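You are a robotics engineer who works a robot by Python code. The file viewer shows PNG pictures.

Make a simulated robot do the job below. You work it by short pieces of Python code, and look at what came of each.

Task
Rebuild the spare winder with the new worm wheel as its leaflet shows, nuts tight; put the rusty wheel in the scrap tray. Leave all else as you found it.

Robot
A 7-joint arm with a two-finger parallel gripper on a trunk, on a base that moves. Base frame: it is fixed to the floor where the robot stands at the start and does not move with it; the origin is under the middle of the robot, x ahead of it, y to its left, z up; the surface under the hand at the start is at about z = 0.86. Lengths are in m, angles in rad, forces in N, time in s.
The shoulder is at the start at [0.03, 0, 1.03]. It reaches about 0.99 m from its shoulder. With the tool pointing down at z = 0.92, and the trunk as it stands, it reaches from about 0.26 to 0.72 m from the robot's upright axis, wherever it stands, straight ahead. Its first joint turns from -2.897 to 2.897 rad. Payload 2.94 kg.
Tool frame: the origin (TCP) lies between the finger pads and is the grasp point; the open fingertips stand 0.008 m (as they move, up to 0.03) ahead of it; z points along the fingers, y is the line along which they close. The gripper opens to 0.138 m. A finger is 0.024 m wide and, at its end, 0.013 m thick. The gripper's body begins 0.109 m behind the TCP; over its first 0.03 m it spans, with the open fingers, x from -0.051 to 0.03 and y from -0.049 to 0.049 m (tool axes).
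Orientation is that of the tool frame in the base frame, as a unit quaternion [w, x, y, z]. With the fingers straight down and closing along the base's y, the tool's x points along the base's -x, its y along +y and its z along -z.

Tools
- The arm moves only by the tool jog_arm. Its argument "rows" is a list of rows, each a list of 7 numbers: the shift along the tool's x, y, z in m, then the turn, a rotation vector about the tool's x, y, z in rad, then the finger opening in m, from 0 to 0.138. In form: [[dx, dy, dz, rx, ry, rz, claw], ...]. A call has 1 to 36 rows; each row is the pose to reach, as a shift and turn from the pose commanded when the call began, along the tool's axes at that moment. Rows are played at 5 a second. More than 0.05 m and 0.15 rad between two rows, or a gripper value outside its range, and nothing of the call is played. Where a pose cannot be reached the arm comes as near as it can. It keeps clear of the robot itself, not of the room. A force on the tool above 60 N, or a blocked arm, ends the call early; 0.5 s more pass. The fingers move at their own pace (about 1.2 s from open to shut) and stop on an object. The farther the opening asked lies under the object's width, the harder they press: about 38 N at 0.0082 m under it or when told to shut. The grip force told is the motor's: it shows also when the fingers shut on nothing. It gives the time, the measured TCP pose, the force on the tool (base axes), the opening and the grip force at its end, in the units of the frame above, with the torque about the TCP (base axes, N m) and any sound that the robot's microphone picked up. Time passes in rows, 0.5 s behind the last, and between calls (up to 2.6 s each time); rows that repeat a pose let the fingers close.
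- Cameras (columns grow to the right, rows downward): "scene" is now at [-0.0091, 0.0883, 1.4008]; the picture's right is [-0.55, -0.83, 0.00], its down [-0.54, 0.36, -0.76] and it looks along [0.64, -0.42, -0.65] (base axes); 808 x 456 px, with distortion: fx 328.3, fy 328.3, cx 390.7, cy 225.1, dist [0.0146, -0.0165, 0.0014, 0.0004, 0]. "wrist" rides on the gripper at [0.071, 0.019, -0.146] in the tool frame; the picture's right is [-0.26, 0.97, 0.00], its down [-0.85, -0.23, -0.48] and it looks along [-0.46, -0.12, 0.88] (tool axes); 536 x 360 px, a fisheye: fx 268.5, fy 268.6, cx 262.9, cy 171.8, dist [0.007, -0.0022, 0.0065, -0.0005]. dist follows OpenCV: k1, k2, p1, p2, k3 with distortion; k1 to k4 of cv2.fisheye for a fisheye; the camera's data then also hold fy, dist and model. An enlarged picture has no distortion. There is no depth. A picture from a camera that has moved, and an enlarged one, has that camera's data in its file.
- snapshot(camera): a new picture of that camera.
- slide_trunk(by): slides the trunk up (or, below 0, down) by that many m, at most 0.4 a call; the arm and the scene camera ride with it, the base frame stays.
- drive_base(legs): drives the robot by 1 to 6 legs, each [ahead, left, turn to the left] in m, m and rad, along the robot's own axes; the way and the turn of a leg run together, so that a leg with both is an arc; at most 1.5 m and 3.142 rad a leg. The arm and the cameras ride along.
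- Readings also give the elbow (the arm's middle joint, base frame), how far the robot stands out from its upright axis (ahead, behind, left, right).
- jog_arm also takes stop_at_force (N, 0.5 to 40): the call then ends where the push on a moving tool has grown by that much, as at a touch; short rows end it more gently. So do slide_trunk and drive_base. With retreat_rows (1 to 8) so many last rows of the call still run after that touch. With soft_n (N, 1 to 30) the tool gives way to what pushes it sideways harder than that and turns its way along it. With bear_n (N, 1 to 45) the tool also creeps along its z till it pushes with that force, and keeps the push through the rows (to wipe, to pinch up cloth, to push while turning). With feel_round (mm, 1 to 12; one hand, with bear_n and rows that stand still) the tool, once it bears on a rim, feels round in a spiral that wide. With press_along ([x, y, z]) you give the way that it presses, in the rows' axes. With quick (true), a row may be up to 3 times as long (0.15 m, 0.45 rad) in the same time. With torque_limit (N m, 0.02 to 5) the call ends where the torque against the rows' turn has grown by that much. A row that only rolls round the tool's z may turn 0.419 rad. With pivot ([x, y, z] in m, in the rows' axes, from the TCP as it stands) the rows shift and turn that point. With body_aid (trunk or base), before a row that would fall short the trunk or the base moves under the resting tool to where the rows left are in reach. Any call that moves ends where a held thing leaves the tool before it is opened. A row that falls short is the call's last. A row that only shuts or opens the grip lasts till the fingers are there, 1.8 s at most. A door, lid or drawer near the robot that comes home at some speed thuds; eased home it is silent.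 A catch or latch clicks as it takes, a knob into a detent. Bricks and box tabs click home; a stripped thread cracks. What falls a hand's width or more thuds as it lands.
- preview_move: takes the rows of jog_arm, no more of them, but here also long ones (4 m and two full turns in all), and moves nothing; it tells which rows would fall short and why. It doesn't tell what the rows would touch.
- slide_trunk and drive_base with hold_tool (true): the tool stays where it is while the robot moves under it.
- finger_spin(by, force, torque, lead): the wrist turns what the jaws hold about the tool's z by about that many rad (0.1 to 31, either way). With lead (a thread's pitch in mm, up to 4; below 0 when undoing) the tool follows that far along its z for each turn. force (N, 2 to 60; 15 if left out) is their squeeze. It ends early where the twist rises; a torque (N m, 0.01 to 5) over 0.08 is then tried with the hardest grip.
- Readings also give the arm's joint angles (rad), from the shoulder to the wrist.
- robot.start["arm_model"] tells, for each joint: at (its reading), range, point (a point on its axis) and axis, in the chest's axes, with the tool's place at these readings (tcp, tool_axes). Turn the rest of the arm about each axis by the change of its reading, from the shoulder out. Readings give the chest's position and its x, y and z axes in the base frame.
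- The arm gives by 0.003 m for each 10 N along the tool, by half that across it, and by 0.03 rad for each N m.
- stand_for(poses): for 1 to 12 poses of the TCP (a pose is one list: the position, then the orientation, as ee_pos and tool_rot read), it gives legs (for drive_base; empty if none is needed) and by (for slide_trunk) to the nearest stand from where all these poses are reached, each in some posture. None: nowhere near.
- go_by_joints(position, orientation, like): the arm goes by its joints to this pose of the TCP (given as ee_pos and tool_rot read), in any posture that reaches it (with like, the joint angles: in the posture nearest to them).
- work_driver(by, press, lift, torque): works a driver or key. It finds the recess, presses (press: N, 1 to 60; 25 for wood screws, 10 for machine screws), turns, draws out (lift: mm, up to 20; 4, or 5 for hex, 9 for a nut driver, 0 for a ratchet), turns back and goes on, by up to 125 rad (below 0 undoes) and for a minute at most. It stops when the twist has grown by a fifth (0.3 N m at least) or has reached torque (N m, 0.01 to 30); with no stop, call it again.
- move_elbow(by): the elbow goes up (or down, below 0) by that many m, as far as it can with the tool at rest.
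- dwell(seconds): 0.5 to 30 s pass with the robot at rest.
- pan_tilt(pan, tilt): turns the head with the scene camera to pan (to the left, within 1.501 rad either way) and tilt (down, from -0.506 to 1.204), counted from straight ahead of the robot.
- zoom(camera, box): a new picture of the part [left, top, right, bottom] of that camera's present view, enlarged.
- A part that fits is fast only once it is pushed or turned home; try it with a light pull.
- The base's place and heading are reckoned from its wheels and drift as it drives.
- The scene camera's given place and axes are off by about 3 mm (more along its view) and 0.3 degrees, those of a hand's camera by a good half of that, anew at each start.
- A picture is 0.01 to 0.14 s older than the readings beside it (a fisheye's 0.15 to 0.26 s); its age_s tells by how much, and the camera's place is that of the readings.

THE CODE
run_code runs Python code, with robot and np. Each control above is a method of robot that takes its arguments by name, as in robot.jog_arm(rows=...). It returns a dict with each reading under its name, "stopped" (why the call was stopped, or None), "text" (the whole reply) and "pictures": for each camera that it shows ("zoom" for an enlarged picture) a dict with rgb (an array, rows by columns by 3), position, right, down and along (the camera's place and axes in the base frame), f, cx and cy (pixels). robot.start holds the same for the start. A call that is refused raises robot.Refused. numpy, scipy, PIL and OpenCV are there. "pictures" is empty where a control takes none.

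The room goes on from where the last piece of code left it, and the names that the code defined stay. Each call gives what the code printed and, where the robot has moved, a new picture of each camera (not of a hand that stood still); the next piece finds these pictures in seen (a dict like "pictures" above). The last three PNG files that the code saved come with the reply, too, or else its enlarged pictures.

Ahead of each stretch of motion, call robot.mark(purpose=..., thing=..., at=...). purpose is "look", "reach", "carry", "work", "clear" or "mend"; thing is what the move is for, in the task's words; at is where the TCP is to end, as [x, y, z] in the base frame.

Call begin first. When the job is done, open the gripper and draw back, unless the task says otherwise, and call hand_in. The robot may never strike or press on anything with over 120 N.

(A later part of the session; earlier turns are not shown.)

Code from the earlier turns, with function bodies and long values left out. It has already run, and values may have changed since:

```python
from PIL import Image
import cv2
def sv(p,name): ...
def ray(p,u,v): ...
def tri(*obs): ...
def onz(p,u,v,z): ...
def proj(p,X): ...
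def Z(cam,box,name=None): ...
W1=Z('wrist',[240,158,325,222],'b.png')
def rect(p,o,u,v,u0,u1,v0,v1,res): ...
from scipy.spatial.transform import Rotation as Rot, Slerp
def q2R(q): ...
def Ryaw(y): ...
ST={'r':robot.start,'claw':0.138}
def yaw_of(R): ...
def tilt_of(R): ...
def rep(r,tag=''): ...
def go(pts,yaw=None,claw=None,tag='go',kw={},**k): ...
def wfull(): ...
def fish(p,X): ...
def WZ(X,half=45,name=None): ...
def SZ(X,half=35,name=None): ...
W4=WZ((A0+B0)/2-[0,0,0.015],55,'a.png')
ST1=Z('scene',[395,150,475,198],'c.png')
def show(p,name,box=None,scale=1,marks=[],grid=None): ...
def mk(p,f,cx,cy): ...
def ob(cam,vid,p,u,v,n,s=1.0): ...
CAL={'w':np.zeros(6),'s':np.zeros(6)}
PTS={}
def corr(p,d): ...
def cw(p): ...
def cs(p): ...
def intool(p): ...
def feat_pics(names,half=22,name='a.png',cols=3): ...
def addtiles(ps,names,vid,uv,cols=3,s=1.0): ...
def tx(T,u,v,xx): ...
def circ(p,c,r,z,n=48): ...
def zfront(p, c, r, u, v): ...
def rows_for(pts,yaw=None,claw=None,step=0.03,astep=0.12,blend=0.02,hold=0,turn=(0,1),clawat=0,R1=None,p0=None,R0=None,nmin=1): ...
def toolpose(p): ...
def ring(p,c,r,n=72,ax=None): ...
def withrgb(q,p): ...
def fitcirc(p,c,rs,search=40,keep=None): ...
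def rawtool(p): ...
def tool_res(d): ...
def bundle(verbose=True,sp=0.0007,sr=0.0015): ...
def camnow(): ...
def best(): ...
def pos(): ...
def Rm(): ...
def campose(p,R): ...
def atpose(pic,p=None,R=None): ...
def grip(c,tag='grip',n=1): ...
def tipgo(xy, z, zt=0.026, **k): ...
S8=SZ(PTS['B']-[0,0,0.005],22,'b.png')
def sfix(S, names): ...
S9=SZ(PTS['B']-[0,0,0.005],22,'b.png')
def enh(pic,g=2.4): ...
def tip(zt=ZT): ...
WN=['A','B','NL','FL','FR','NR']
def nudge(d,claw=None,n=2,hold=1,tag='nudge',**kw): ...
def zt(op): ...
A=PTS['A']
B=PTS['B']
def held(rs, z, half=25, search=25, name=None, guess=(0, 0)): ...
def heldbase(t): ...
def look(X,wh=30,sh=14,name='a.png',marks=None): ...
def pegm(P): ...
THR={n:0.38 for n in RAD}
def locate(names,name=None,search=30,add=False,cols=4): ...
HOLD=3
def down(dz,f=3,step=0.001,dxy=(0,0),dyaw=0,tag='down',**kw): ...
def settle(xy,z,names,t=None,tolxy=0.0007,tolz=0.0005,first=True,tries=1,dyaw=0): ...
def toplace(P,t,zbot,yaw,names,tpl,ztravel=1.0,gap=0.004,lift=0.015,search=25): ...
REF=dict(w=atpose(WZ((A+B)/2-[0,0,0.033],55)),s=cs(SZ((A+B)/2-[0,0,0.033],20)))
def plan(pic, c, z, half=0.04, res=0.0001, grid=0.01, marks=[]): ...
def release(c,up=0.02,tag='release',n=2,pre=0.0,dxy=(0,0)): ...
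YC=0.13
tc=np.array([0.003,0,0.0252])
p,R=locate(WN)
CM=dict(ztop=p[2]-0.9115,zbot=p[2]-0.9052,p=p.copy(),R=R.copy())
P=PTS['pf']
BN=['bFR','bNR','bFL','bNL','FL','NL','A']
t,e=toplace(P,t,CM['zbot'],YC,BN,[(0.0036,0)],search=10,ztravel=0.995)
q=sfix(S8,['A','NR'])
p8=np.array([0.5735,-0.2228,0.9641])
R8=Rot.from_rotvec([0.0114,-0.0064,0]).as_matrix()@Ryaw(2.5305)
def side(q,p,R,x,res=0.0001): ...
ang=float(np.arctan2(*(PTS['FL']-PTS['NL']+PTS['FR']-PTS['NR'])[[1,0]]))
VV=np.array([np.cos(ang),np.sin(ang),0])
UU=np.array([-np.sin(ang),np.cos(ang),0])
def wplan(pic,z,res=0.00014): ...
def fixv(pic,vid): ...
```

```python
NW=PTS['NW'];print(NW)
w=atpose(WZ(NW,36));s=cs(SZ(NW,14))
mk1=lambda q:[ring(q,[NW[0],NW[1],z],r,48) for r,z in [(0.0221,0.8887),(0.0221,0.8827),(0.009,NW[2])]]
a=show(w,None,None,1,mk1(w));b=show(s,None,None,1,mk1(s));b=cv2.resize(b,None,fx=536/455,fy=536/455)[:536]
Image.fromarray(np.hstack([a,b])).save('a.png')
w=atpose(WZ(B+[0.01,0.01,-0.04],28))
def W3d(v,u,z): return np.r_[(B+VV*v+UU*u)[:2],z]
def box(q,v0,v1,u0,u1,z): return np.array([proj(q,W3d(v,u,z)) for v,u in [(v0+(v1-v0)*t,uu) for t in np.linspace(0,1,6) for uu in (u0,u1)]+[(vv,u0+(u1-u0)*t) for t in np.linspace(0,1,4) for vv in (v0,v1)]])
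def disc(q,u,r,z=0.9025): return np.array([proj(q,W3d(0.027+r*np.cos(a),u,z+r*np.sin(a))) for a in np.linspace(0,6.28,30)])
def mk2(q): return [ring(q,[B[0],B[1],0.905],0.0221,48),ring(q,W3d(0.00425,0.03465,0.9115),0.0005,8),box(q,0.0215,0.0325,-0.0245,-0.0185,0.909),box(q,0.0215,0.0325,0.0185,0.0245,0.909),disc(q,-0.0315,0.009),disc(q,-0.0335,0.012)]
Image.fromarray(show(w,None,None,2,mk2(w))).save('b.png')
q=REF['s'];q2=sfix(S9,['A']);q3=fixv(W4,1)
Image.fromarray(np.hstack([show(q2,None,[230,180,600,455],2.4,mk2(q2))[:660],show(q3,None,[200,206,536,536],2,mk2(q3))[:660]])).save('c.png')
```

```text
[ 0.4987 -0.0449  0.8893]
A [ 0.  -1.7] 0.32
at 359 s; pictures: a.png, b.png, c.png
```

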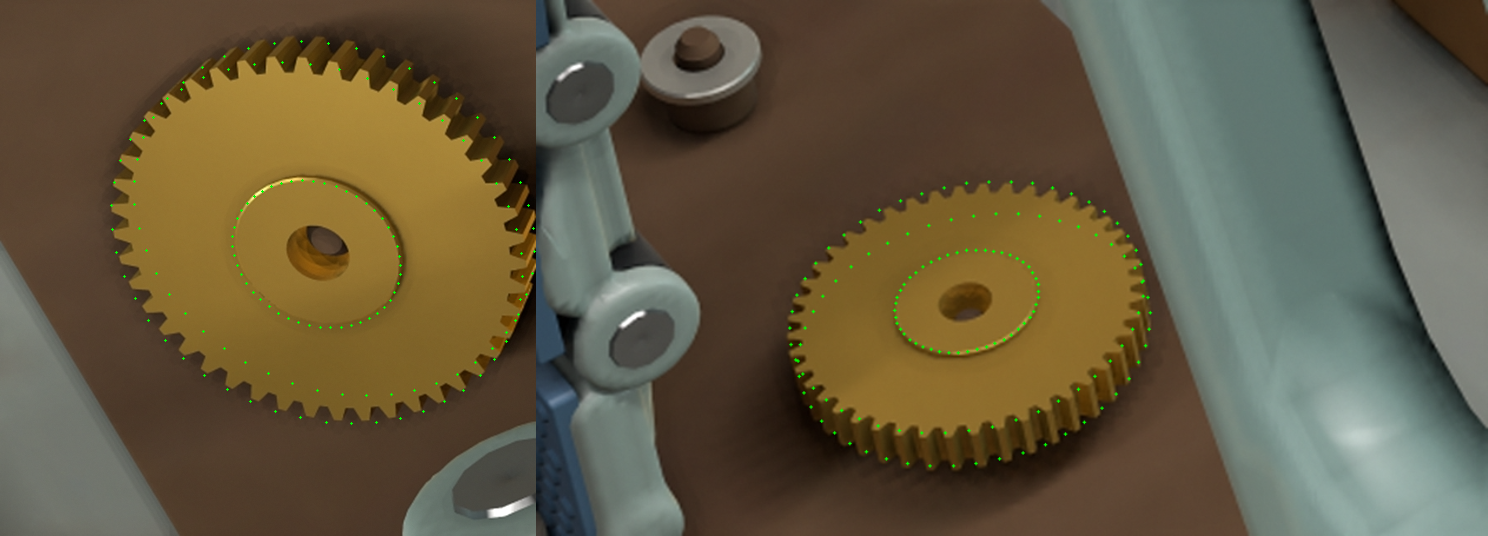

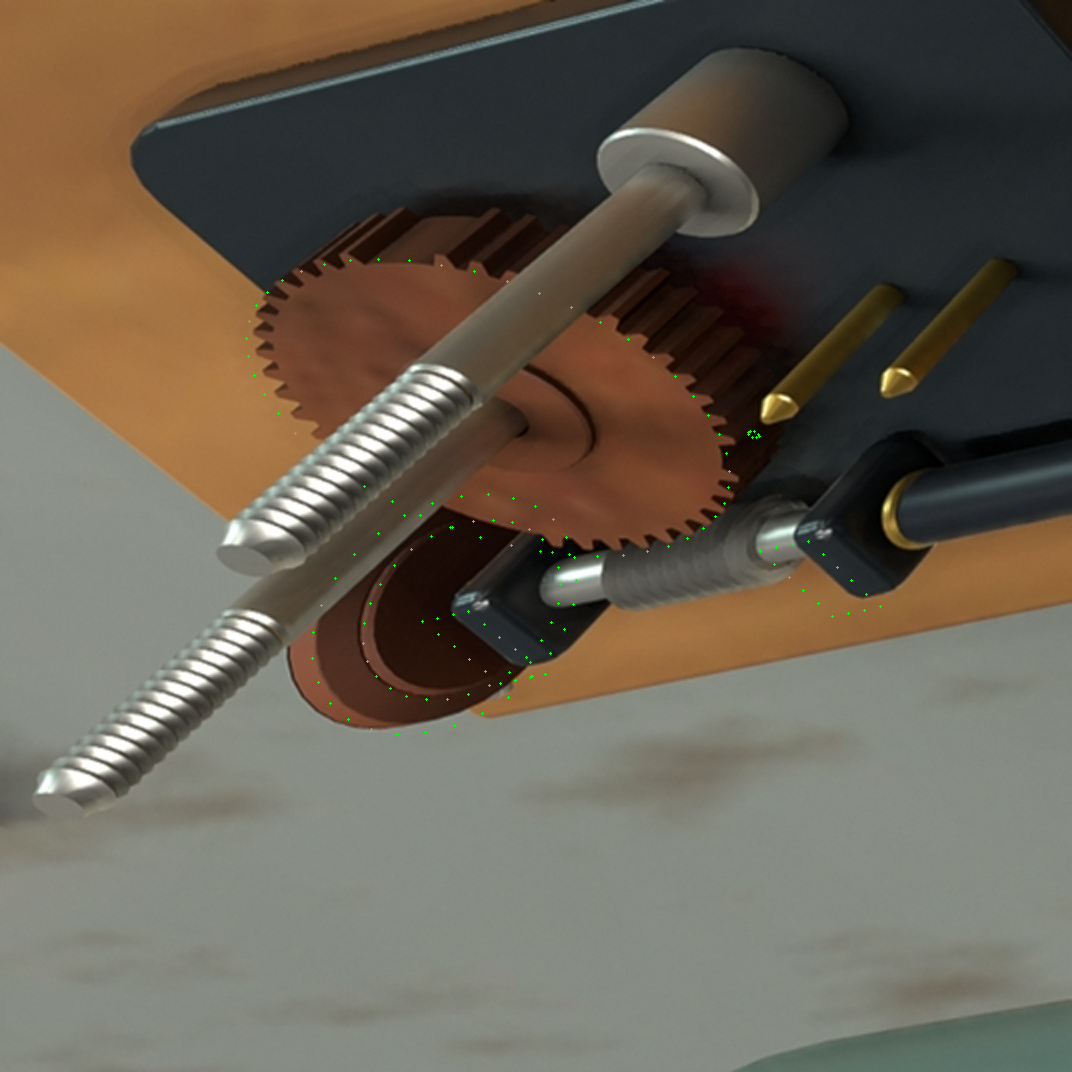

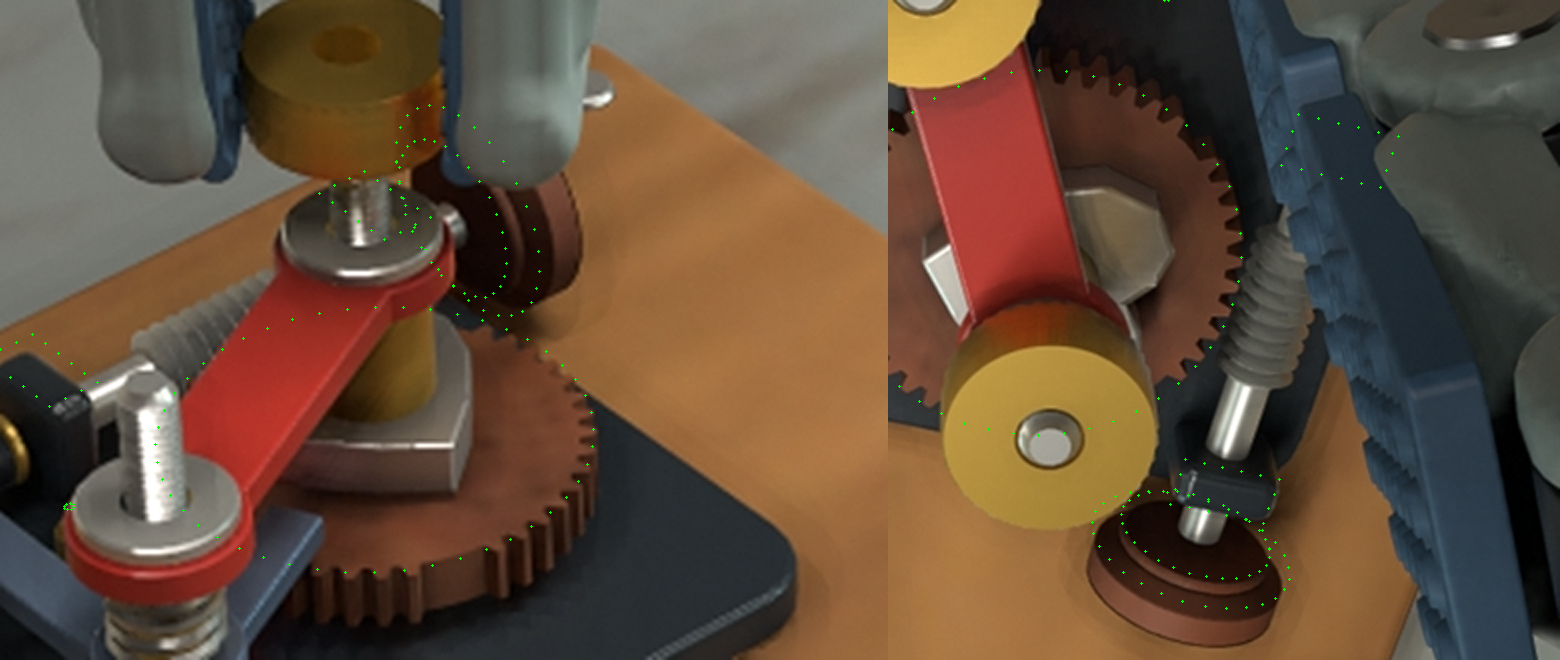

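```python
# winder frame in mm: x=v (away), y=u (left), z above the floor
def sd_cylz(P,c,r,zt):
    d=np.hypot(P[:,0]-c[0],P[:,1]-c[1])-r;h=P[:,2]-zt
    return np.where((d>0)&(h>0),np.hypot(d,h),np.maximum(d,h))
def sd_cyly(P,v,z,r,u0,u1):
    d=np.hypot(P[:,0]-v,P[:,2]-z)-r;h=np.maximum(u0-P[:,1],P[:,1]-u1)
    return np.where((d>0)&(h>0),np.hypot(d,h),np.maximum(d,h))
def sd_box(P,lo,hi):
    q=np.maximum(np.array(lo)-P,P-np.array(hi));return np.linalg.norm(np.maximum(q,0),axis=1)+np.minimum(q.max(1),0)
OBST={'A':lambda P:sd_cylz(P,(-21.9,42.0),3,944.5),'Abase':lambda P:sd_cylz(P,(-21.9,42.0),7,906.2),'pin':lambda P:sd_cylz(P,(4.25,34.65),1.5,909.8),'pin1':lambda P:sd_cylz(P,(4.25,49),1.5,909.8),
 'blkR':lambda P:sd_box(P,(21.5,-25.5,880),(32.5,-19,907.5)),'blkL':lambda P:sd_box(P,(21.5,18.5,880),(32.5,25,907.5)),
 'shaft':lambda P:sd_cyly(P,27,901.5,2.6,-35,25),'worm':lambda P:sd_cyly(P,27,901.5,4.6,-10,10),'bob':lambda P:sd_cyly(P,27,901.5,4.2,25,60),
 'disc1':lambda P:sd_cyly(P,27,901.5,9,-35,-33),'disc2':lambda P:sd_cyly(P,27,901.5,12,-39.5,-35),'plate':lambda P:P[:,2]-895}
def fingerpts():
    pts=[]  # (x across, b behind the face, h above the tip)
    for h in np.arange(0,30,1.5):
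        back=13.4 if h<15 else 13.4+(h-15)*0.28
        for x in np.linspace(-12.3,12.3,17): pts+=[(x,0,h),(x,back,h)]
        for b in np.linspace(0,back,8): pts+=[(-12.3,b,h),(12.3,b,h)]
    for x in np.linspace(-14.5,14.5,20):
        for a in np.linspace(-1.6,1.6,17): pts.append((x,14+7.8*np.cos(a),36.5+7.8*np.sin(a)))
    for x in (-14.5,14.5):
        for a in np.linspace(0,6.28,16): pts.append((x,14+7.8*np.cos(a),36.5+7.8*np.sin(a)))
    for h in np.arange(44,60,2):
        for x in np.linspace(-12.3,12.3,9): pts.append((x,20.5,h))
    return np.array(pts)
FP=fingerpts()
def wheelpose(phi,s,tau,lam,zc):
    # phi: closing direction from v; s: pad middle's offset toward the worm at the wheel's level; tau: lean of the top toward the worm; lam: lean away from stud A; zc: height of the pad's end at the contact
    a=np.array([np.cos(phi),np.sin(phi),0]);c=np.array([np.sin(phi),-np.cos(phi),0]);up=np.array([0,0,1.])
    Rr=Rot.from_rotvec(np.cross(up,c)*tau)*Rot.from_rotvec(np.cross(up,-a)*lam)
    a,c,up=Rr.apply(a),Rr.apply(c),Rr.apply(up)
    o=np.array([0,0,zc])+c*s
    return o,a,c,up
def clear(phi,s,tau,lam,zc,half=23.3,det=False):
    o,a,c,up=wheelpose(phi,s,tau,lam,zc)
    P=np.vstack([o+FP[:,:1]*c+sg*(half+FP[:,1:2])*a+FP[:,2:3]*up for sg in (1,-1)])
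    d={k:float(f(P).min()) for k,f in OBST.items()}
    return d if det else min(d.values())
out=[]
for tau in (-30,-20,-10,0,10,20,30,40):
  for lam in (0,2):
    b=max((clear(np.radians(ph),s,np.radians(tau),np.radians(lam),900.0),ph,s) for ph in range(56,146,3) for s in (-9,-8,-6,-4,-2,0,2,4,6,8,9))
    d=clear(np.radians(b[1]),b[2],np.radians(tau),np.radians(lam),900.0,det=True)
    print(tau,lam,np.round(b,1),{k:round(v,1) for k,v in d.items() if v<b[0]+1.5})
```

```text
-30 0 [  0.4 119.    4. ] {'A': 0.4, 'blkR': 0.4, 'shaft': 1.3, 'disc1': 0.9, 'disc2': 1.3, 'plate': 0.9}
-30 2 [ 1.2 62.   9. ] {'pin': 1.5, 'blkL': 1.9, 'bob': 1.2, 'plate': 2.2}
-20 0 [ 0.7 74.   0. ] {'A': 1.3, 'pin': 0.7, 'bob': 2.2, 'plate': 0.8}
-20 2 [ 0.5 68.   9. ] {'pin': 0.6, 'blkL': 0.7, 'bob': 0.5}
-10 0 [ 1.7 65.  -6. ] {'pin': 2.0, 'blkL': 2.8, 'bob': 1.7, 'plate': 1.8}
-10 2 [ 0.9 68.  -4. ] {'pin': 1.2, 'bob': 1.8, 'plate': 0.9}
0 0 [ 2.6 62.  -9. ] {'pin': 2.6, 'blkL': 4.0, 'bob': 2.7}
0 2 [ 2.3 62.  -9. ] {'pin': 2.3, 'bob': 2.7, 'plate': 3.7}
10 0 [ 2.3 62.  -9. ] {'pin': 2.6, 'blkL': 2.7, 'bob': 2.3}
10 2 [ 2.3 62.  -9. ] {'pin': 2.4, 'blkL': 2.6, 'bob': 2.3, 'plate': 3.2}
20 0 [ 2. 65. -9.] {'pin': 2.0, 'blkL': 2.7, 'bob': 3.3}
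20 2 [ 1.8 65.  -9. ] {'pin': 1.8, 'blkL': 2.6, 'bob': 3.3, 'plate': 2.7}
30 0 [ 1.5 68.  -9. ] {'pin': 1.5, 'blkL': 2.1}
30 2 [ 1.4 68.  -9. ] {'pin': 1.4, 'blkL': 2.2, 'plate': 2.2}
40 0 [ 1.1 71.  -9. ] {'pin': 1.1, 'blkL': 1.3}
40 2 [ 1. 71. -9.] {'pin': 1.0, 'blkL': 1.3, 'plate': 1.9}
at 359 s; pictures: none, as the robot has not moved
```

```python
FP=np.vstack([fingerpts(),[(x,b,h) for x in np.linspace(-12.3,12.3,21) for b in np.linspace(0,13.4,12) for h in (0,4)]])
for tau in (-30,-20,-10,0,10,20,30,40):
  for lam in (0,2):
    b=max((clear(np.radians(ph),s,np.radians(tau),np.radians(lam),900.0),ph,s) for ph in range(56,146,2) for s in (-9,-8,-6,-4,-2,0,3,6,9))
    d=clear(np.radians(b[1]),b[2],np.radians(tau),np.radians(lam),900.0,det=True)
    print(tau,lam,np.round(b,1),{k:round(v,1) for k,v in d.items() if v<b[0]+1.5})
print()
for ph in (104,108,112,116,120):
    for s in (-8,-6,-4,-2):
        print(ph,s,{k:round(v,1) for k,v in clear(np.radians(ph),s,0,0,900.0,det=True).items() if v<3})
```

```text
-30 0 [-0.6 68.   9. ] {'pin': -0.6, 'blkL': -0.5}
-30 2 [-0.2 66.   9. ] {'pin': -0.1, 'blkL': -0.2}
-20 0 [ -0.6 118.   -4. ] {'A': 0.5, 'blkR': -0.3, 'shaft': 0.6, 'plate': -0.6}
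-20 2 [ -0.4 110.    0. ] {'A': 0.2, 'blkR': -0.3, 'shaft': 0.9, 'disc1': 0.5, 'plate': -0.4}
-10 0 [  0.9 122.   -9. ] {'A': 1.9, 'blkR': 1.5, 'shaft': 2.3, 'disc1': 0.9, 'disc2': 1.0, 'plate': 1.3}
-10 2 [  0.6 118.   -6. ] {'A': 0.6, 'blkR': 0.7, 'shaft': 1.7, 'disc1': 0.9, 'disc2': 1.2, 'plate': 0.6}
0 0 [-0.7 80.   0. ] {'pin': -0.7}
0 2 [  0.6 116.   -9. ] {'A': 0.6, 'disc1': 0.8, 'disc2': 1.3}
10 0 [ -0.6 118.   -6. ] {'A': -0.6, 'blkR': -0.0}
10 2 [  0.6 116.   -8. ] {'A': 0.6, 'disc1': 0.8, 'disc2': 1.3}
20 0 [  0.6 100.   -8. ] {'A': 1.3, 'Abase': 1.5, 'pin': 0.6}
20 2 [  1.5 100.   -9. ] {'A': 1.5, 'Abase': 1.5, 'pin': 1.7, 'plate': 2.7}
30 0 [  1.1 106.   -9. ] {'pin': 2.4, 'disc1': 1.9, 'disc2': 1.1}
30 2 [  1. 106.  -9.] {'pin': 2.3, 'disc1': 1.8, 'disc2': 1.0, 'plate': 2.2}
40 0 [  0.5 110.   -9. ] {'pin': 1.4, 'blkR': 0.8, 'disc1': 0.5, 'disc2': 1.3}
40 2 [  0.3 110.   -9. ] {'pin': 1.6, 'blkR': 1.0, 'disc1': 0.3, 'disc2': 1.2}

104 -8 {'A': -1.8, 'Abase': 2.4, 'disc2': 2.0}
104 -6 {'A': -2.0, 'Abase': 2.4, 'disc2': 0.9}
104 -4 {'A': -2.0, 'Abase': 2.4, 'pin': 2.7, 'disc1': 1.1, 'disc2': 1.0}
104 -2 {'A': -1.8, 'Abase': 2.4, 'pin': 0.7, 'disc1': -0.1, 'disc2': 1.0}
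108 -8 {'A': -1.3, 'disc1': 2.6, 'disc2': 1.3}
108 -6 {'A': -1.3, 'disc1': 0.7, 'disc2': 1.2}
108 -4 {'A': -1.4, 'disc1': 0.3, 'disc2': 1.2}
108 -2 {'A': -1.3, 'pin': 3.0, 'blkR': 2.3, 'disc1': 0.3, 'disc2': 1.4}
112 -8 {'A': -0.9, 'disc1': 0.6, 'disc2': 1.4}
112 -6 {'A': -0.8, 'disc1': 0.8, 'disc2': 1.5}
112 -4 {'A': -0.9, 'blkR': 2.1, 'shaft': 3.0, 'disc1': 0.7, 'disc2': 1.4}
112 -2 {'A': -0.9, 'blkR': 0.2, 'shaft': 1.1, 'disc1': 0.7, 'disc2': 1.4}
116 -8 {'A': -0.7, 'disc1': 0.9, 'disc2': 1.3}
116 -6 {'A': -0.7, 'blkR': 1.9, 'shaft': 2.6, 'disc1': 0.9, 'disc2': 1.4}
116 -4 {'A': -0.7, 'blkR': 0.1, 'shaft': 0.9, 'disc1': 1.0, 'disc2': 1.4}
116 -2 {'A': -0.8, 'blkR': -1.4, 'shaft': -0.9, 'disc1': 0.9, 'disc2': 1.3}
120 -8 {'A': -0.8, 'blkR': 1.6, 'shaft': 2.3, 'disc1': 1.0, 'disc2': 1.2}
120 -6 {'A': -0.7, 'blkR': -0.2, 'shaft': 0.6, 'disc1': 1.0, 'disc2': 1.1}
120 -4 {'A': -0.7, 'blkR': -1.6, 'shaft': -1.1, 'disc1': 0.9, 'disc2': 1.2}
120 -2 {'A': -0.8, 'blkR': -3.1, 'shaft': -2.3, 'disc1': 0.9, 'disc2': 1.2}
at 359 s; pictures: none, as the robot has not moved
```

```python
def Rlean(yaw,lam):
    a=np.array([-np.sin(yaw),np.cos(yaw),0]);up=np.array([0,0,1.])
    y=np.cos(lam)*a+np.sin(lam)*up;z=-np.cos(lam)*up+np.sin(lam)*a
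    return np.c_[np.cross(y,z),y,z]
YW=np.radians(116-90)+ang;RW=Rlean(YW,np.radians(2));print(YW,RW)
tw=np.array([-0.007,0,0.0252])
robot.mark(purpose='clear',thing='heart cam',at=list(pos()+[0,0,0.025]))
release(0.035,0.025,pre=0.0006)
g=np.r_[B[:2],0.900]-RW@tw;print(g)
robot.mark(purpose='reach',thing='rusty wheel',at=list(g))
p=pos()
go([[p[0],p[1],1.0],[g[0],g[1],1.0],[g[0],g[1],g[2]+0.02]],R1=RW,claw=0.047,clawat=0.3,turn=(0.04,0.8),hold=HOLD)
locate(WN,name='loc.png')
print('offset in tool axes',Rm().T@(np.r_[B[:2],0]-np.r_[heldbase(tw)[:2],0])*1000)
w,s=look(B+[-0.005,0.01,-0.03],75,22)
```

```text
0.5987238475268828 [[-0.8261 -0.5632 -0.0197]
 [-0.5636  0.8256  0.0288]
 [ 0.      0.0349 -0.9994]]
release t 360.4 p [0.4938 0.0256 0.9335] yaw 0.1321 tilt [ 0.0024 -0.0059] F [1.1, 0.9, -0.8] T [0.01, 0.05, -0.01] op 0.0349 ff 0.0 stop: None
[ 0.5685 -0.2272  0.9252]
go t 364.4 p [ 0.5671 -0.228   0.9435] yaw 0.5910 tilt [-0.0206  0.0335] F [0.3, 0.4, -0.4] T [0.03, -0.02, 0.01] op 0.0467 ff 0.1 stop: None
locate [ 0.5662 -0.2281  0.9435] shift mm [-0.5 -0.2 -0.3] tilt [-0.021   0.0346] yaw 0.5910 tip [ 0.5657 -0.2272  0.919 ] {'NL': (0.5, -0.0), 'FR': (0.1, -1.2), 'NR': (-0.6, 0.9)}
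offset in tool axes [-2.2806 -0.6666 -0.0227]
at 364 s; pictures: scene, wrist, loc.png, a.png
```

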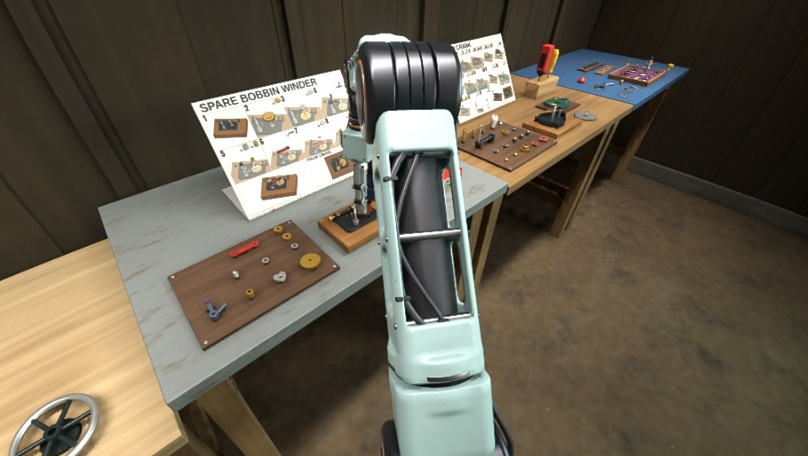

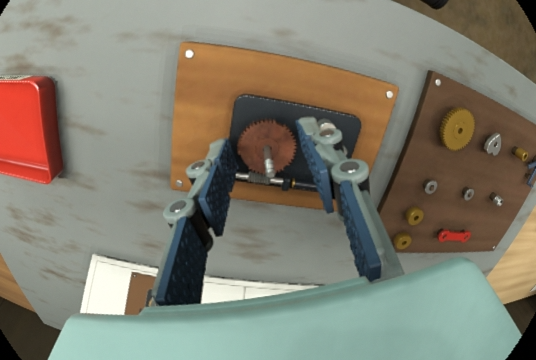

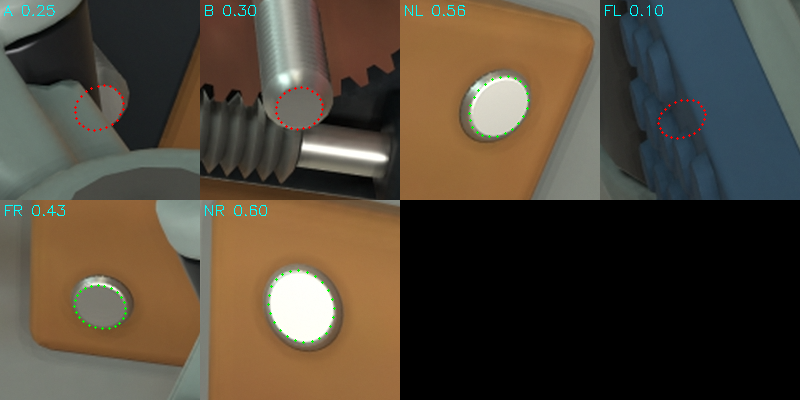

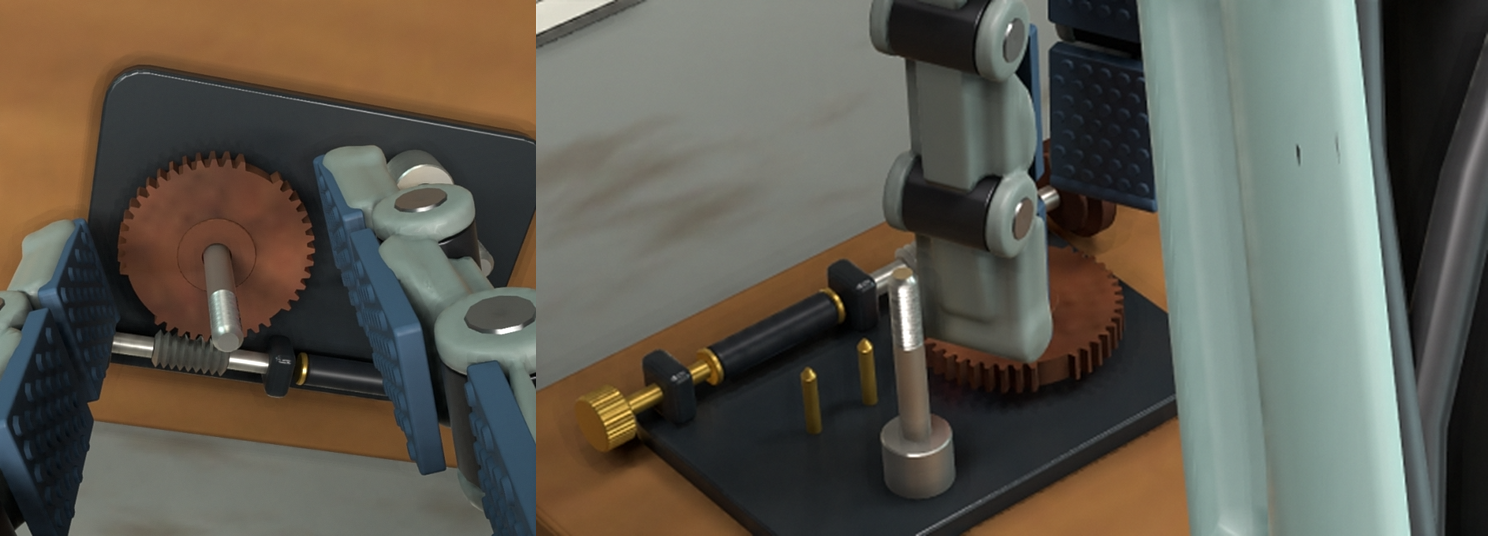

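```python
THR['B']=0.28
locate(WN)
a_dir=np.array([-np.sin(YW),np.cos(YW)])
aim=B[:2]-0.0002*a_dir
e=np.r_[aim-heldbase(tw)[:2],0.9075-heldbase(tw)[2]];print(e*1000)
down(-e[2],f=5,step=0.002,dxy=e[:2],dyaw=YW-yaw_of(Rm()))
locate(WN)
print('offset in tool axes',Rm().T@(np.r_[B[:2],0]-np.r_[heldbase(tw)[:2],0])*1000,heldbase(tw))
w,s=look(B+[-0.005,0.01,-0.03],75,22)
```

```text
locate [ 0.5662 -0.228   0.9435] shift mm [-0.5 -0.1 -0.3] tilt [-0.0206  0.0343] yaw 0.5910 tip [ 0.5657 -0.2272  0.919 ] {'B': (0.4, -0.4), 'NL': (0.5, 0.2), 'FR': (-0.1, -1.2), 'NR': (-0.9, 1.0)}
[  2.4134   0.5164 -10.8696]
down t 366.6 p [ 0.5726 -0.2267  0.9339] yaw 0.6011 tilt [-0.0233  0.0346] F [0.2, 0.8, -0.2] T [0.0, 0.02, -0.02] op 0.0467 ff 0.2 stop: None
locate [ 0.5702 -0.2262  0.9332] shift mm [-1.5  0.2 -1. ] tilt [-0.0218  0.0341] yaw 0.5999 tip [ 0.5697 -0.2254  0.9086] {'A': (0.7, -0.8), 'B': (0.3, 0.1), 'NL': (0.1, 0.4), 'FR': (-0.0, -1.3), 'NR': (-0.8, 1.0)}
offset in tool axes [ 2.0197 -0.0375 -0.004 ] [ 0.5754 -0.2214  0.908 ]
at 367 s; pictures: scene, wrist, a.png
```

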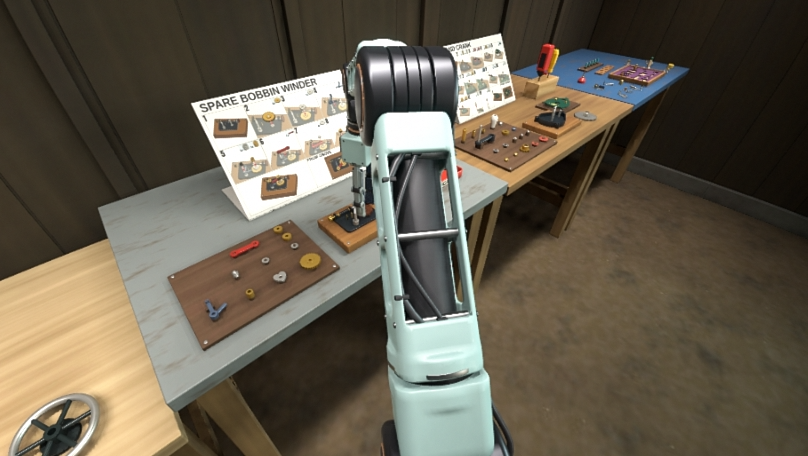

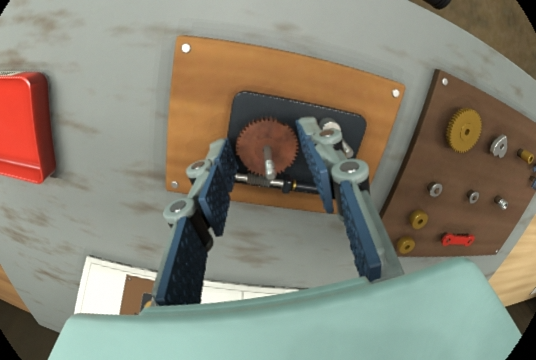

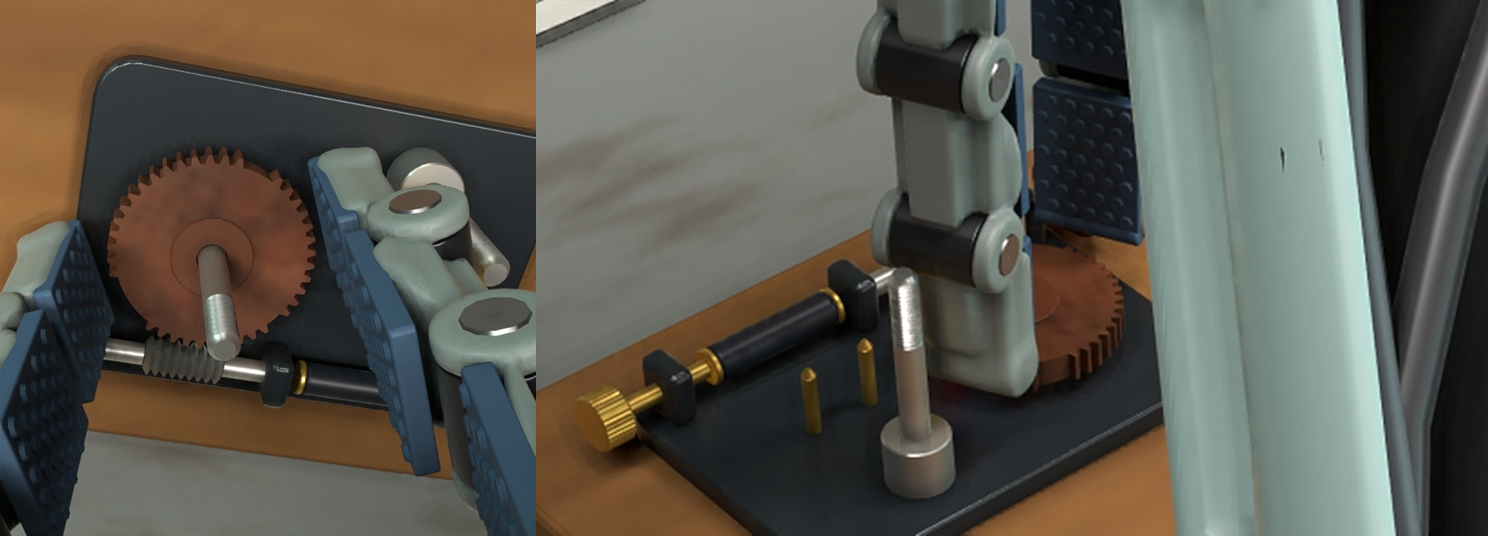

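```python
e=np.r_[aim-heldbase(tw)[:2],0.9002-heldbase(tw)[2]];e[:2]*=0.7
down(-e[2],f=5,step=0.0012,dxy=e[:2])
locate(WN)
print('offset in tool axes',Rm().T@(np.r_[B[:2],0]-np.r_[heldbase(tw)[:2],0])*1000,heldbase(tw))
w,s=look(B+[-0.005,0.01,-0.03],75,22)
```

```text
down t 369.0 p [ 0.5689 -0.2271  0.9259] yaw 0.6011 tilt [-0.0233  0.0346] F [0.3, -0.2, 0.4] T [-0.02, -0.04, -0.01] op 0.0467 ff 0.1 stop: None
locate [ 0.5688 -0.2269  0.9253] shift mm [-0.2 -0.2  0.1] tilt [-0.0226  0.034 ] yaw 0.6000 tip [ 0.5682 -0.2261  0.9007] {'B': (0.6, 0.3), 'NL': (0.3, -0.1), 'FR': (-0.5, -1.2), 'NR': (-0.4, 0.8)}
offset in tool axes [ 0.4541 -0.269  -0.0112] [ 0.574  -0.2221  0.9002]
at 369 s; pictures: scene, wrist, a.png
```

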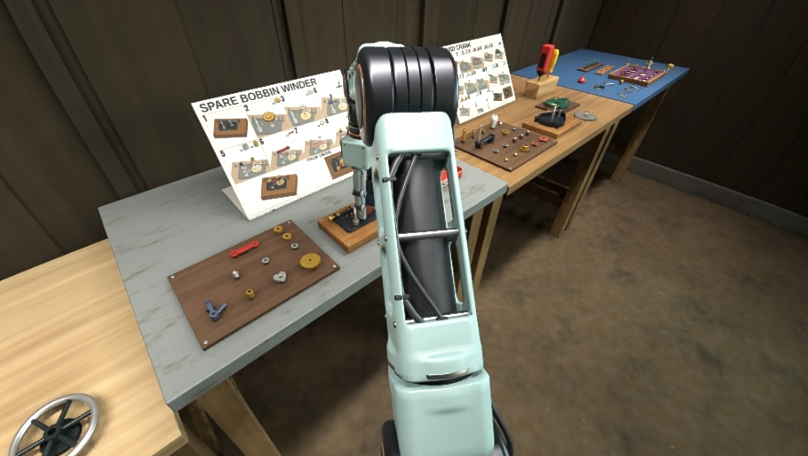

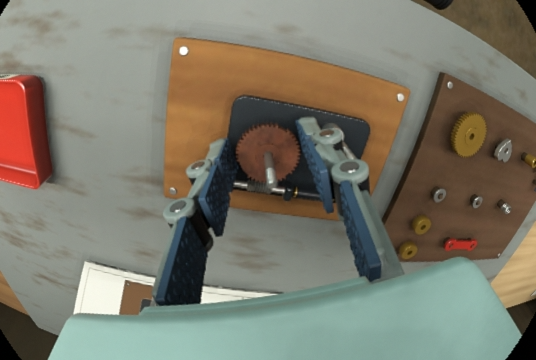

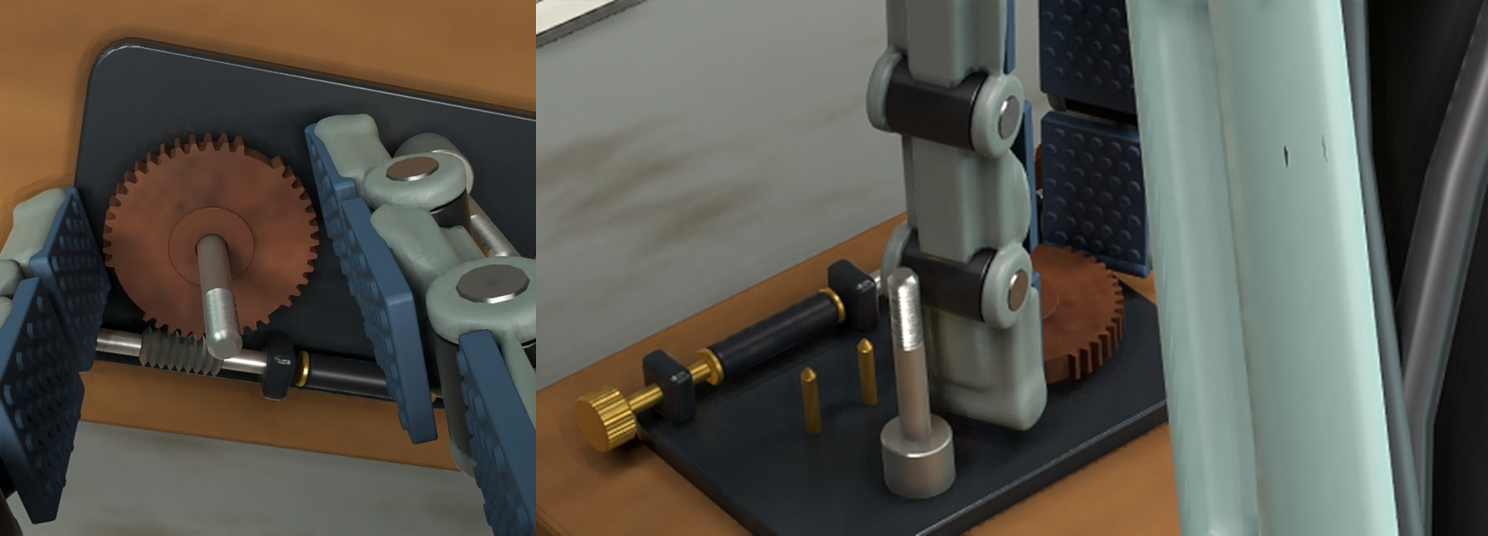

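```python
grip(0.0365,n=3)
p,R=locate(WN)
WH=dict(p=p.copy(),R=R.copy(),t=R.T@(np.r_[B[:2],0.9049]-p));print(WH)
w,s=look(B+[0,0,-0.04],50,22,name='b.png',marks=lambda q:[ring(q,[B[0],B[1],0.9049],0.009,36)])
TR=[onz(cs(ST1),u,v,0.884) for u,v in [(122,203),(425,58),(668,178),(355,347)]];print(np.array(TR),np.mean(TR,0))
TC=np.mean(TR,0)
robot.mark(purpose='carry',thing='rusty wheel',at=[TC[0],TC[1],0.895])
nudge([0,0,0.056],n=12,hold=HOLD,stop_at_force=10)
locate(WN)
w,s=look(B+[0,0,0.005],60,22)
```

```text
grip t 370.0 p [ 0.5689 -0.2271  0.926 ] yaw 0.6011 tilt [-0.0233  0.0346] F [0.7, -0.1, 0.3] T [0.0, 0.01, 0.01] op 0.0421 ff 19.5 stop: None
locate [ 0.5688 -0.2269  0.9255] shift mm [-0.2 -0.1  0.1] tilt [-0.0225  0.034 ] yaw 0.5999 tip [ 0.5683 -0.226   0.9009] {'B': (0.8, 0.1), 'NL': (0.3, 0.0), 'FR': (-0.5, -1.2), 'NR': (-0.5, 0.8)}
{'p': array([ 0.5688, -0.2269,  0.9255]), 'R': array([[-0.8254, -0.5641, -0.0225],
       [-0.5645,  0.8247,  0.034 ],
       [-0.0006,  0.0408, -0.9992]]), 't': array([-0.0065, -0.0001,  0.0206])}
[[ 0.6921 -0.4361  0.884 ]
 [ 0.7133 -0.5801  0.884 ]
 [ 0.6072 -0.5944  0.884 ]
 [ 0.5854 -0.4463  0.884 ]] [ 0.6495 -0.5142  0.884 ]
nudge t 373.2 p [ 0.5694 -0.2266  0.9806] yaw 0.6011 tilt [-0.0233  0.0346] F [0.2, 0.7, -0.9] T [0.0, 0.02, -0.02] op 0.0421 ff 19.6 stop: None
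locate [ 0.5687 -0.2274  0.9804] shift mm [ 0.1 -0.5  0.1] tilt [-0.0217  0.0339] yaw 0.6002 tip [ 0.5681 -0.2265  0.9558] {'NL': (-0.3, -0.3), 'FR': (0.0, 0.7), 'NR': (0.2, -0.3)}
at 373 s; pictures: scene, wrist, b.png, a.png
```

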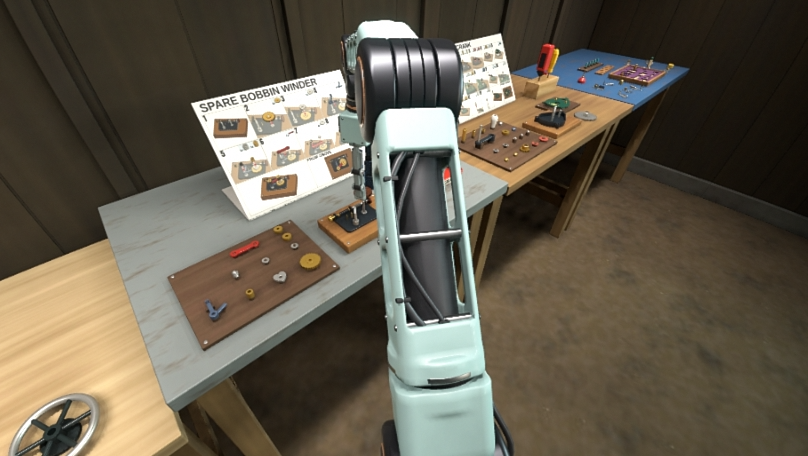

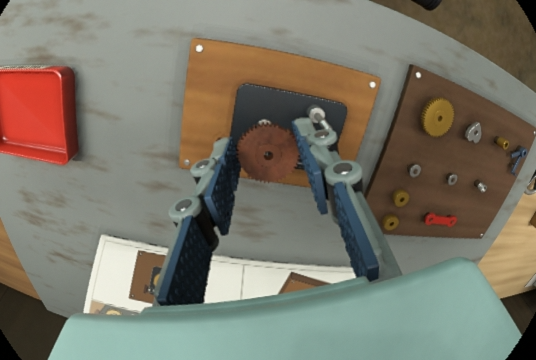

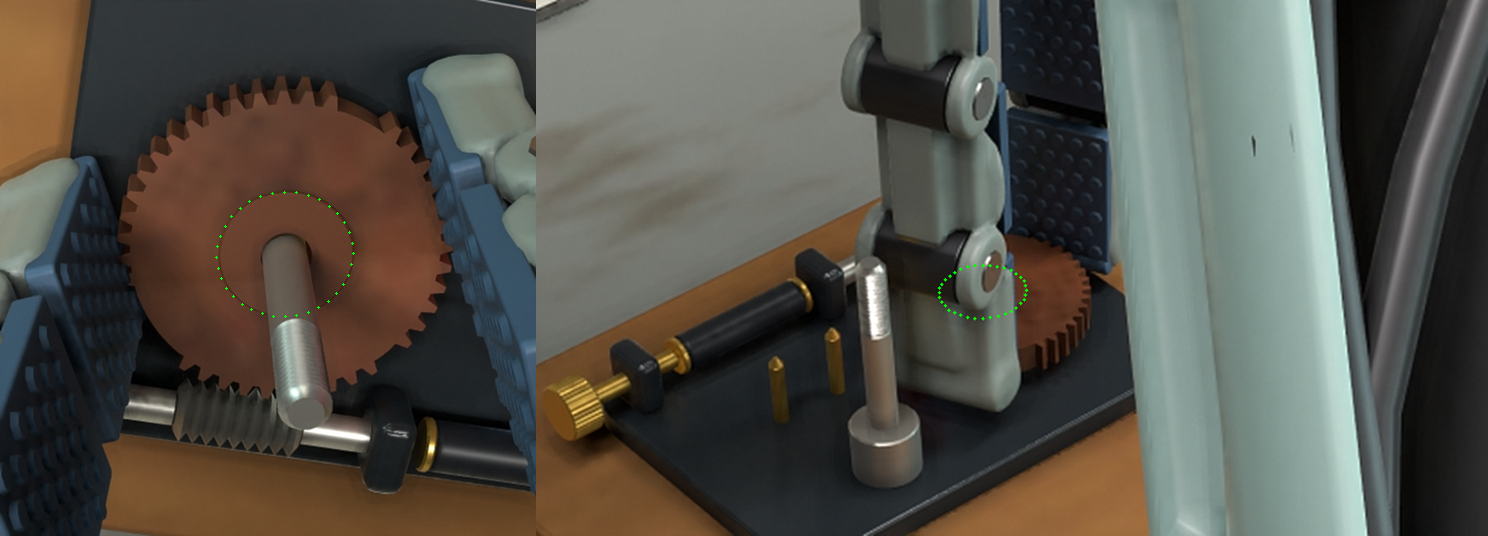

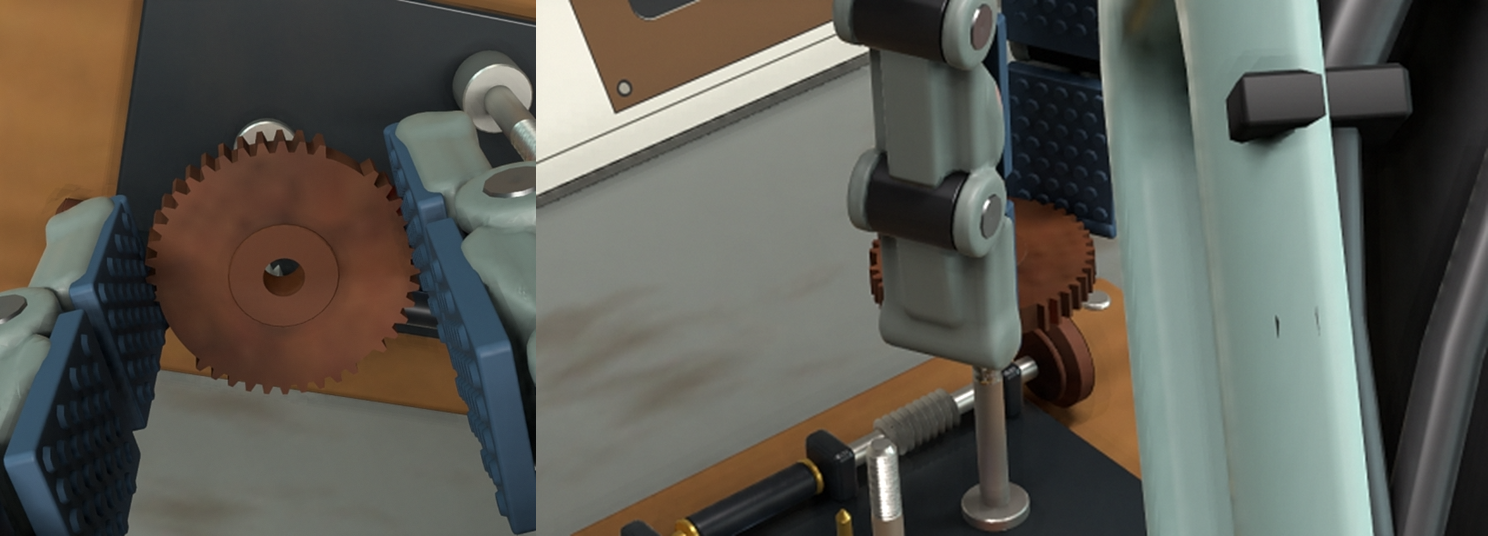

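```python
Wt=atpose(Z('wrist',[0,50,110,180],'a.png'))
g=Image.open('a.png');
def prev(p,R):
    p0,R0=best();row=[float(x) for x in np.r_[R0.T@(np.array(p)-p0),Rot.from_matrix(R0.T@R).as_rotvec()]]+[ST['claw']]
    up=[float(x) for x in R0.T@np.array([0,0,0.03])]+[0,0,0,ST['claw']]
    return robot.preview_move(rows=[up,row])['text']
for xy in [(0.6495,-0.514),(0.63,-0.485),(0.62,-0.475)]:
    print(xy,np.hypot(*xy),prev([xy[0],xy[1],0.893],RW))
print(robot.stand_for(poses=[[0.6495,-0.514,0.893]+list(ST['r']['tool_rot'])])['text'])
```

```text
(0.6495, -0.514) 0.8282790894378537 would fall short: row 2 (row 2: the arm is stretched; short by 0.171 m and 0.0 rad; no clear posture reaches the last pose from here; it does with the base 0.141 m ahead and -0.141 to the left; with body_aid the robot looks for a place from which the rows are in reach)
(0.63, -0.485) 0.795062890594197 would fall short: row 2 (row 2: the arm is stretched; short by 0.13 m and 0.0 rad; no clear posture reaches the last pose from here; it does with the base 0.2 m ahead and 0.0 to the left; it does with the tool turned by [-0.436, -0.297, 0.0] rad about the base axes; with body_aid the robot looks for a place from which the rows are in reach)
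(0.62, -0.475) 0.7810409720366788 would fall short: row 2 (row 2: the arm is stretched; short by 0.11 m and 0.0 rad; no clear posture reaches the last pose from here; it does with the base 0.2 m ahead and 0.0 to the left; it does with the tool turned by [-0.436, -0.297, 0.0] rad about the base axes; with body_aid the robot looks for a place from which the rows are in reach)
legs: [[0.225, -0.15, 0.0]]
by: 0.0
at 373 s; pictures: scene, wrist, a.png
```

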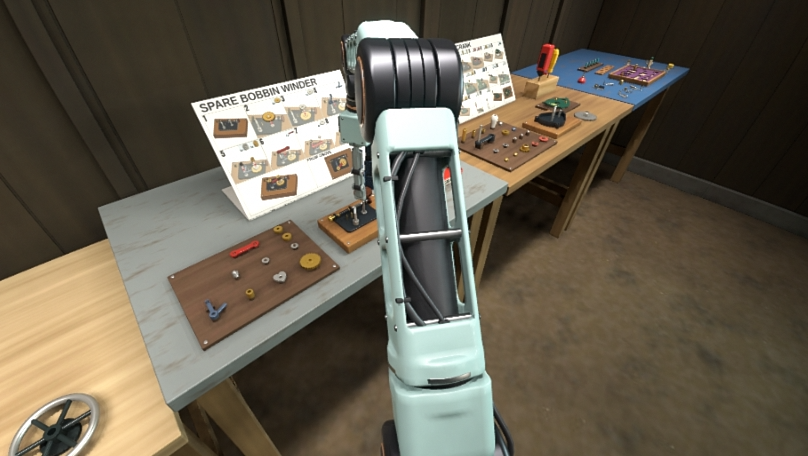

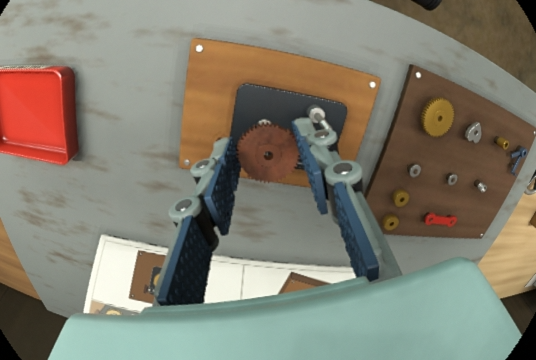

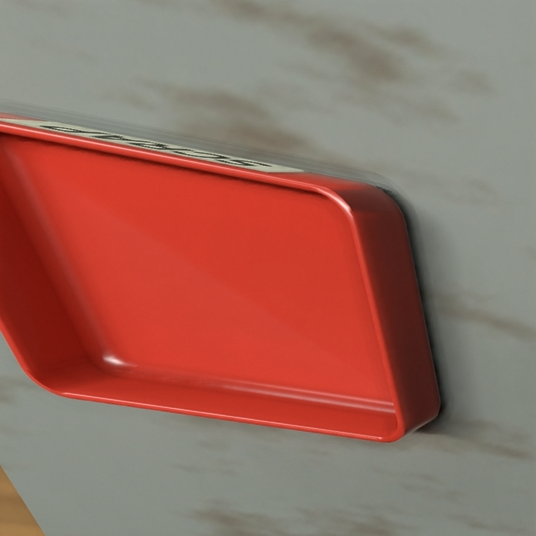

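```python
St=cs(ST1)
cs_=[tri((Wt,340,194),(St,357,340)),tri((Wt,396,440),(St,123,207)),tri((Wt,48,392),(St,423,63))]
for c in cs_: print(c)
zr=np.mean([c[0][2] for c in cs_]);TR=np.array([onz(St,u,v,zr) for u,v in [(123,207),(423,63),(663,178),(357,340)]]);TC=TR.mean(0);print(TR,TC)
print('tray foot',onz(St,350,413,0.861))
sc=cs(robot.start['pictures']['scene']);sc2=cs(robot.snapshot(camera='scene')['pictures']['scene'])
for u,v in [(168,404),(380,265),(507,185)]: print('edge',onz(sc2,u,v,0.861))
q=list(ST['r']['tool_rot'])
for base in [(0.05,-0.2),(0.06,-0.22)]:
    print(base,[round(float(np.hypot(x-base[0],y-base[1])),3) for x,y in [TC[:2],TC[:2]+[-0.01,0.025],PTS['pd'][:2],PTS['pe'][:2],PTS['ph'][:2],(0.644,-0.022),B[:2],A[:2],NW[:2]]])
```

```text
(array([ 0.5742, -0.4371,  0.8961]), [0.21, 0.21])
(array([ 0.6813, -0.4283,  0.8904]), [0.22, 0.22])
(array([ 0.7044, -0.5709,  0.8882]), [0.61, 0.61])
[[ 0.6797 -0.4274  0.8916]
 [ 0.7005 -0.5676  0.8916]
 [ 0.5991 -0.5832  0.8916]
 [ 0.5793 -0.4415  0.8916]] [ 0.6397 -0.5049  0.8916]
tray foot [ 0.5839 -0.4456  0.861 ]
edge [0.3579 0.2564 0.861 ]
edge [ 0.4251 -0.1767  0.861 ]
edge [ 0.4917 -0.6714  0.861 ]
(0.05, -0.2) [0.664, 0.644, 0.634, 0.581, 0.551, 0.62, 0.524, 0.496, 0.475]
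(0.06, -0.22) [0.646, 0.626, 0.635, 0.583, 0.557, 0.617, 0.514, 0.487, 0.472]
at 373 s; pictures: none, as the robot has not moved
```

```python
robot.mark(purpose='carry',thing='rusty wheel',at=[0.632,-0.487,0.895])
nudge([0,0,0.03],n=2,hold=0)
r=robot.drive_base(legs=[[0.05,-0.21,0.0]]);rep(r,'drive');print(r['text'])
```

```text
nudge t 374.1 p [ 0.5689 -0.2266  1.012 ] yaw 0.6011 tilt [-0.0233  0.0346] F [0.0, 0.6, -1.4] T [-0.01, 0.0, -0.02] op 0.0421 ff 19.5 stop: None
drive t 376.4 p [ 0.6155 -0.4394  1.0114] yaw 0.5967 tilt [-0.0213  0.0353] F [-1.2, 0.0, -1.3] T [0.06, 0.01, 0.0] op 0.0421 ff 19.4 stop: None
time_s: 376.4
ee_pos: [0.6155, -0.4394, 1.0114]
tool_rot: [-0.005, -0.294, 0.956, 0.02]
force: [-1.2, 0.0, -1.3]
ft_torque: [0.06, 0.01, 0.0]
opening: 0.0421
finger_force: 19.4
joint angles: [0.452, 0.642, 0.075, 1.072, -0.021, 1.464, -0.988]
elbow: [0.2953, -0.3138, 1.2983]
trunk travel left (down, up): [-0.251, 0.203]
robot x, y, heading: [0.0449, -0.208, -0.004]
stands out: [0.624, 0.283, 0.283, 0.29]
chest position: [0.0476, -0.2094, 1.0308]
chest axes: [[1.0, -0.0029, -0.0002], [0.0029, 1.0, 0.0006], [0.0002, -0.0006, 1.0]]
head pan, tilt: [-0.583, 0.702]
at 376 s; pictures: scene, wrist
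```

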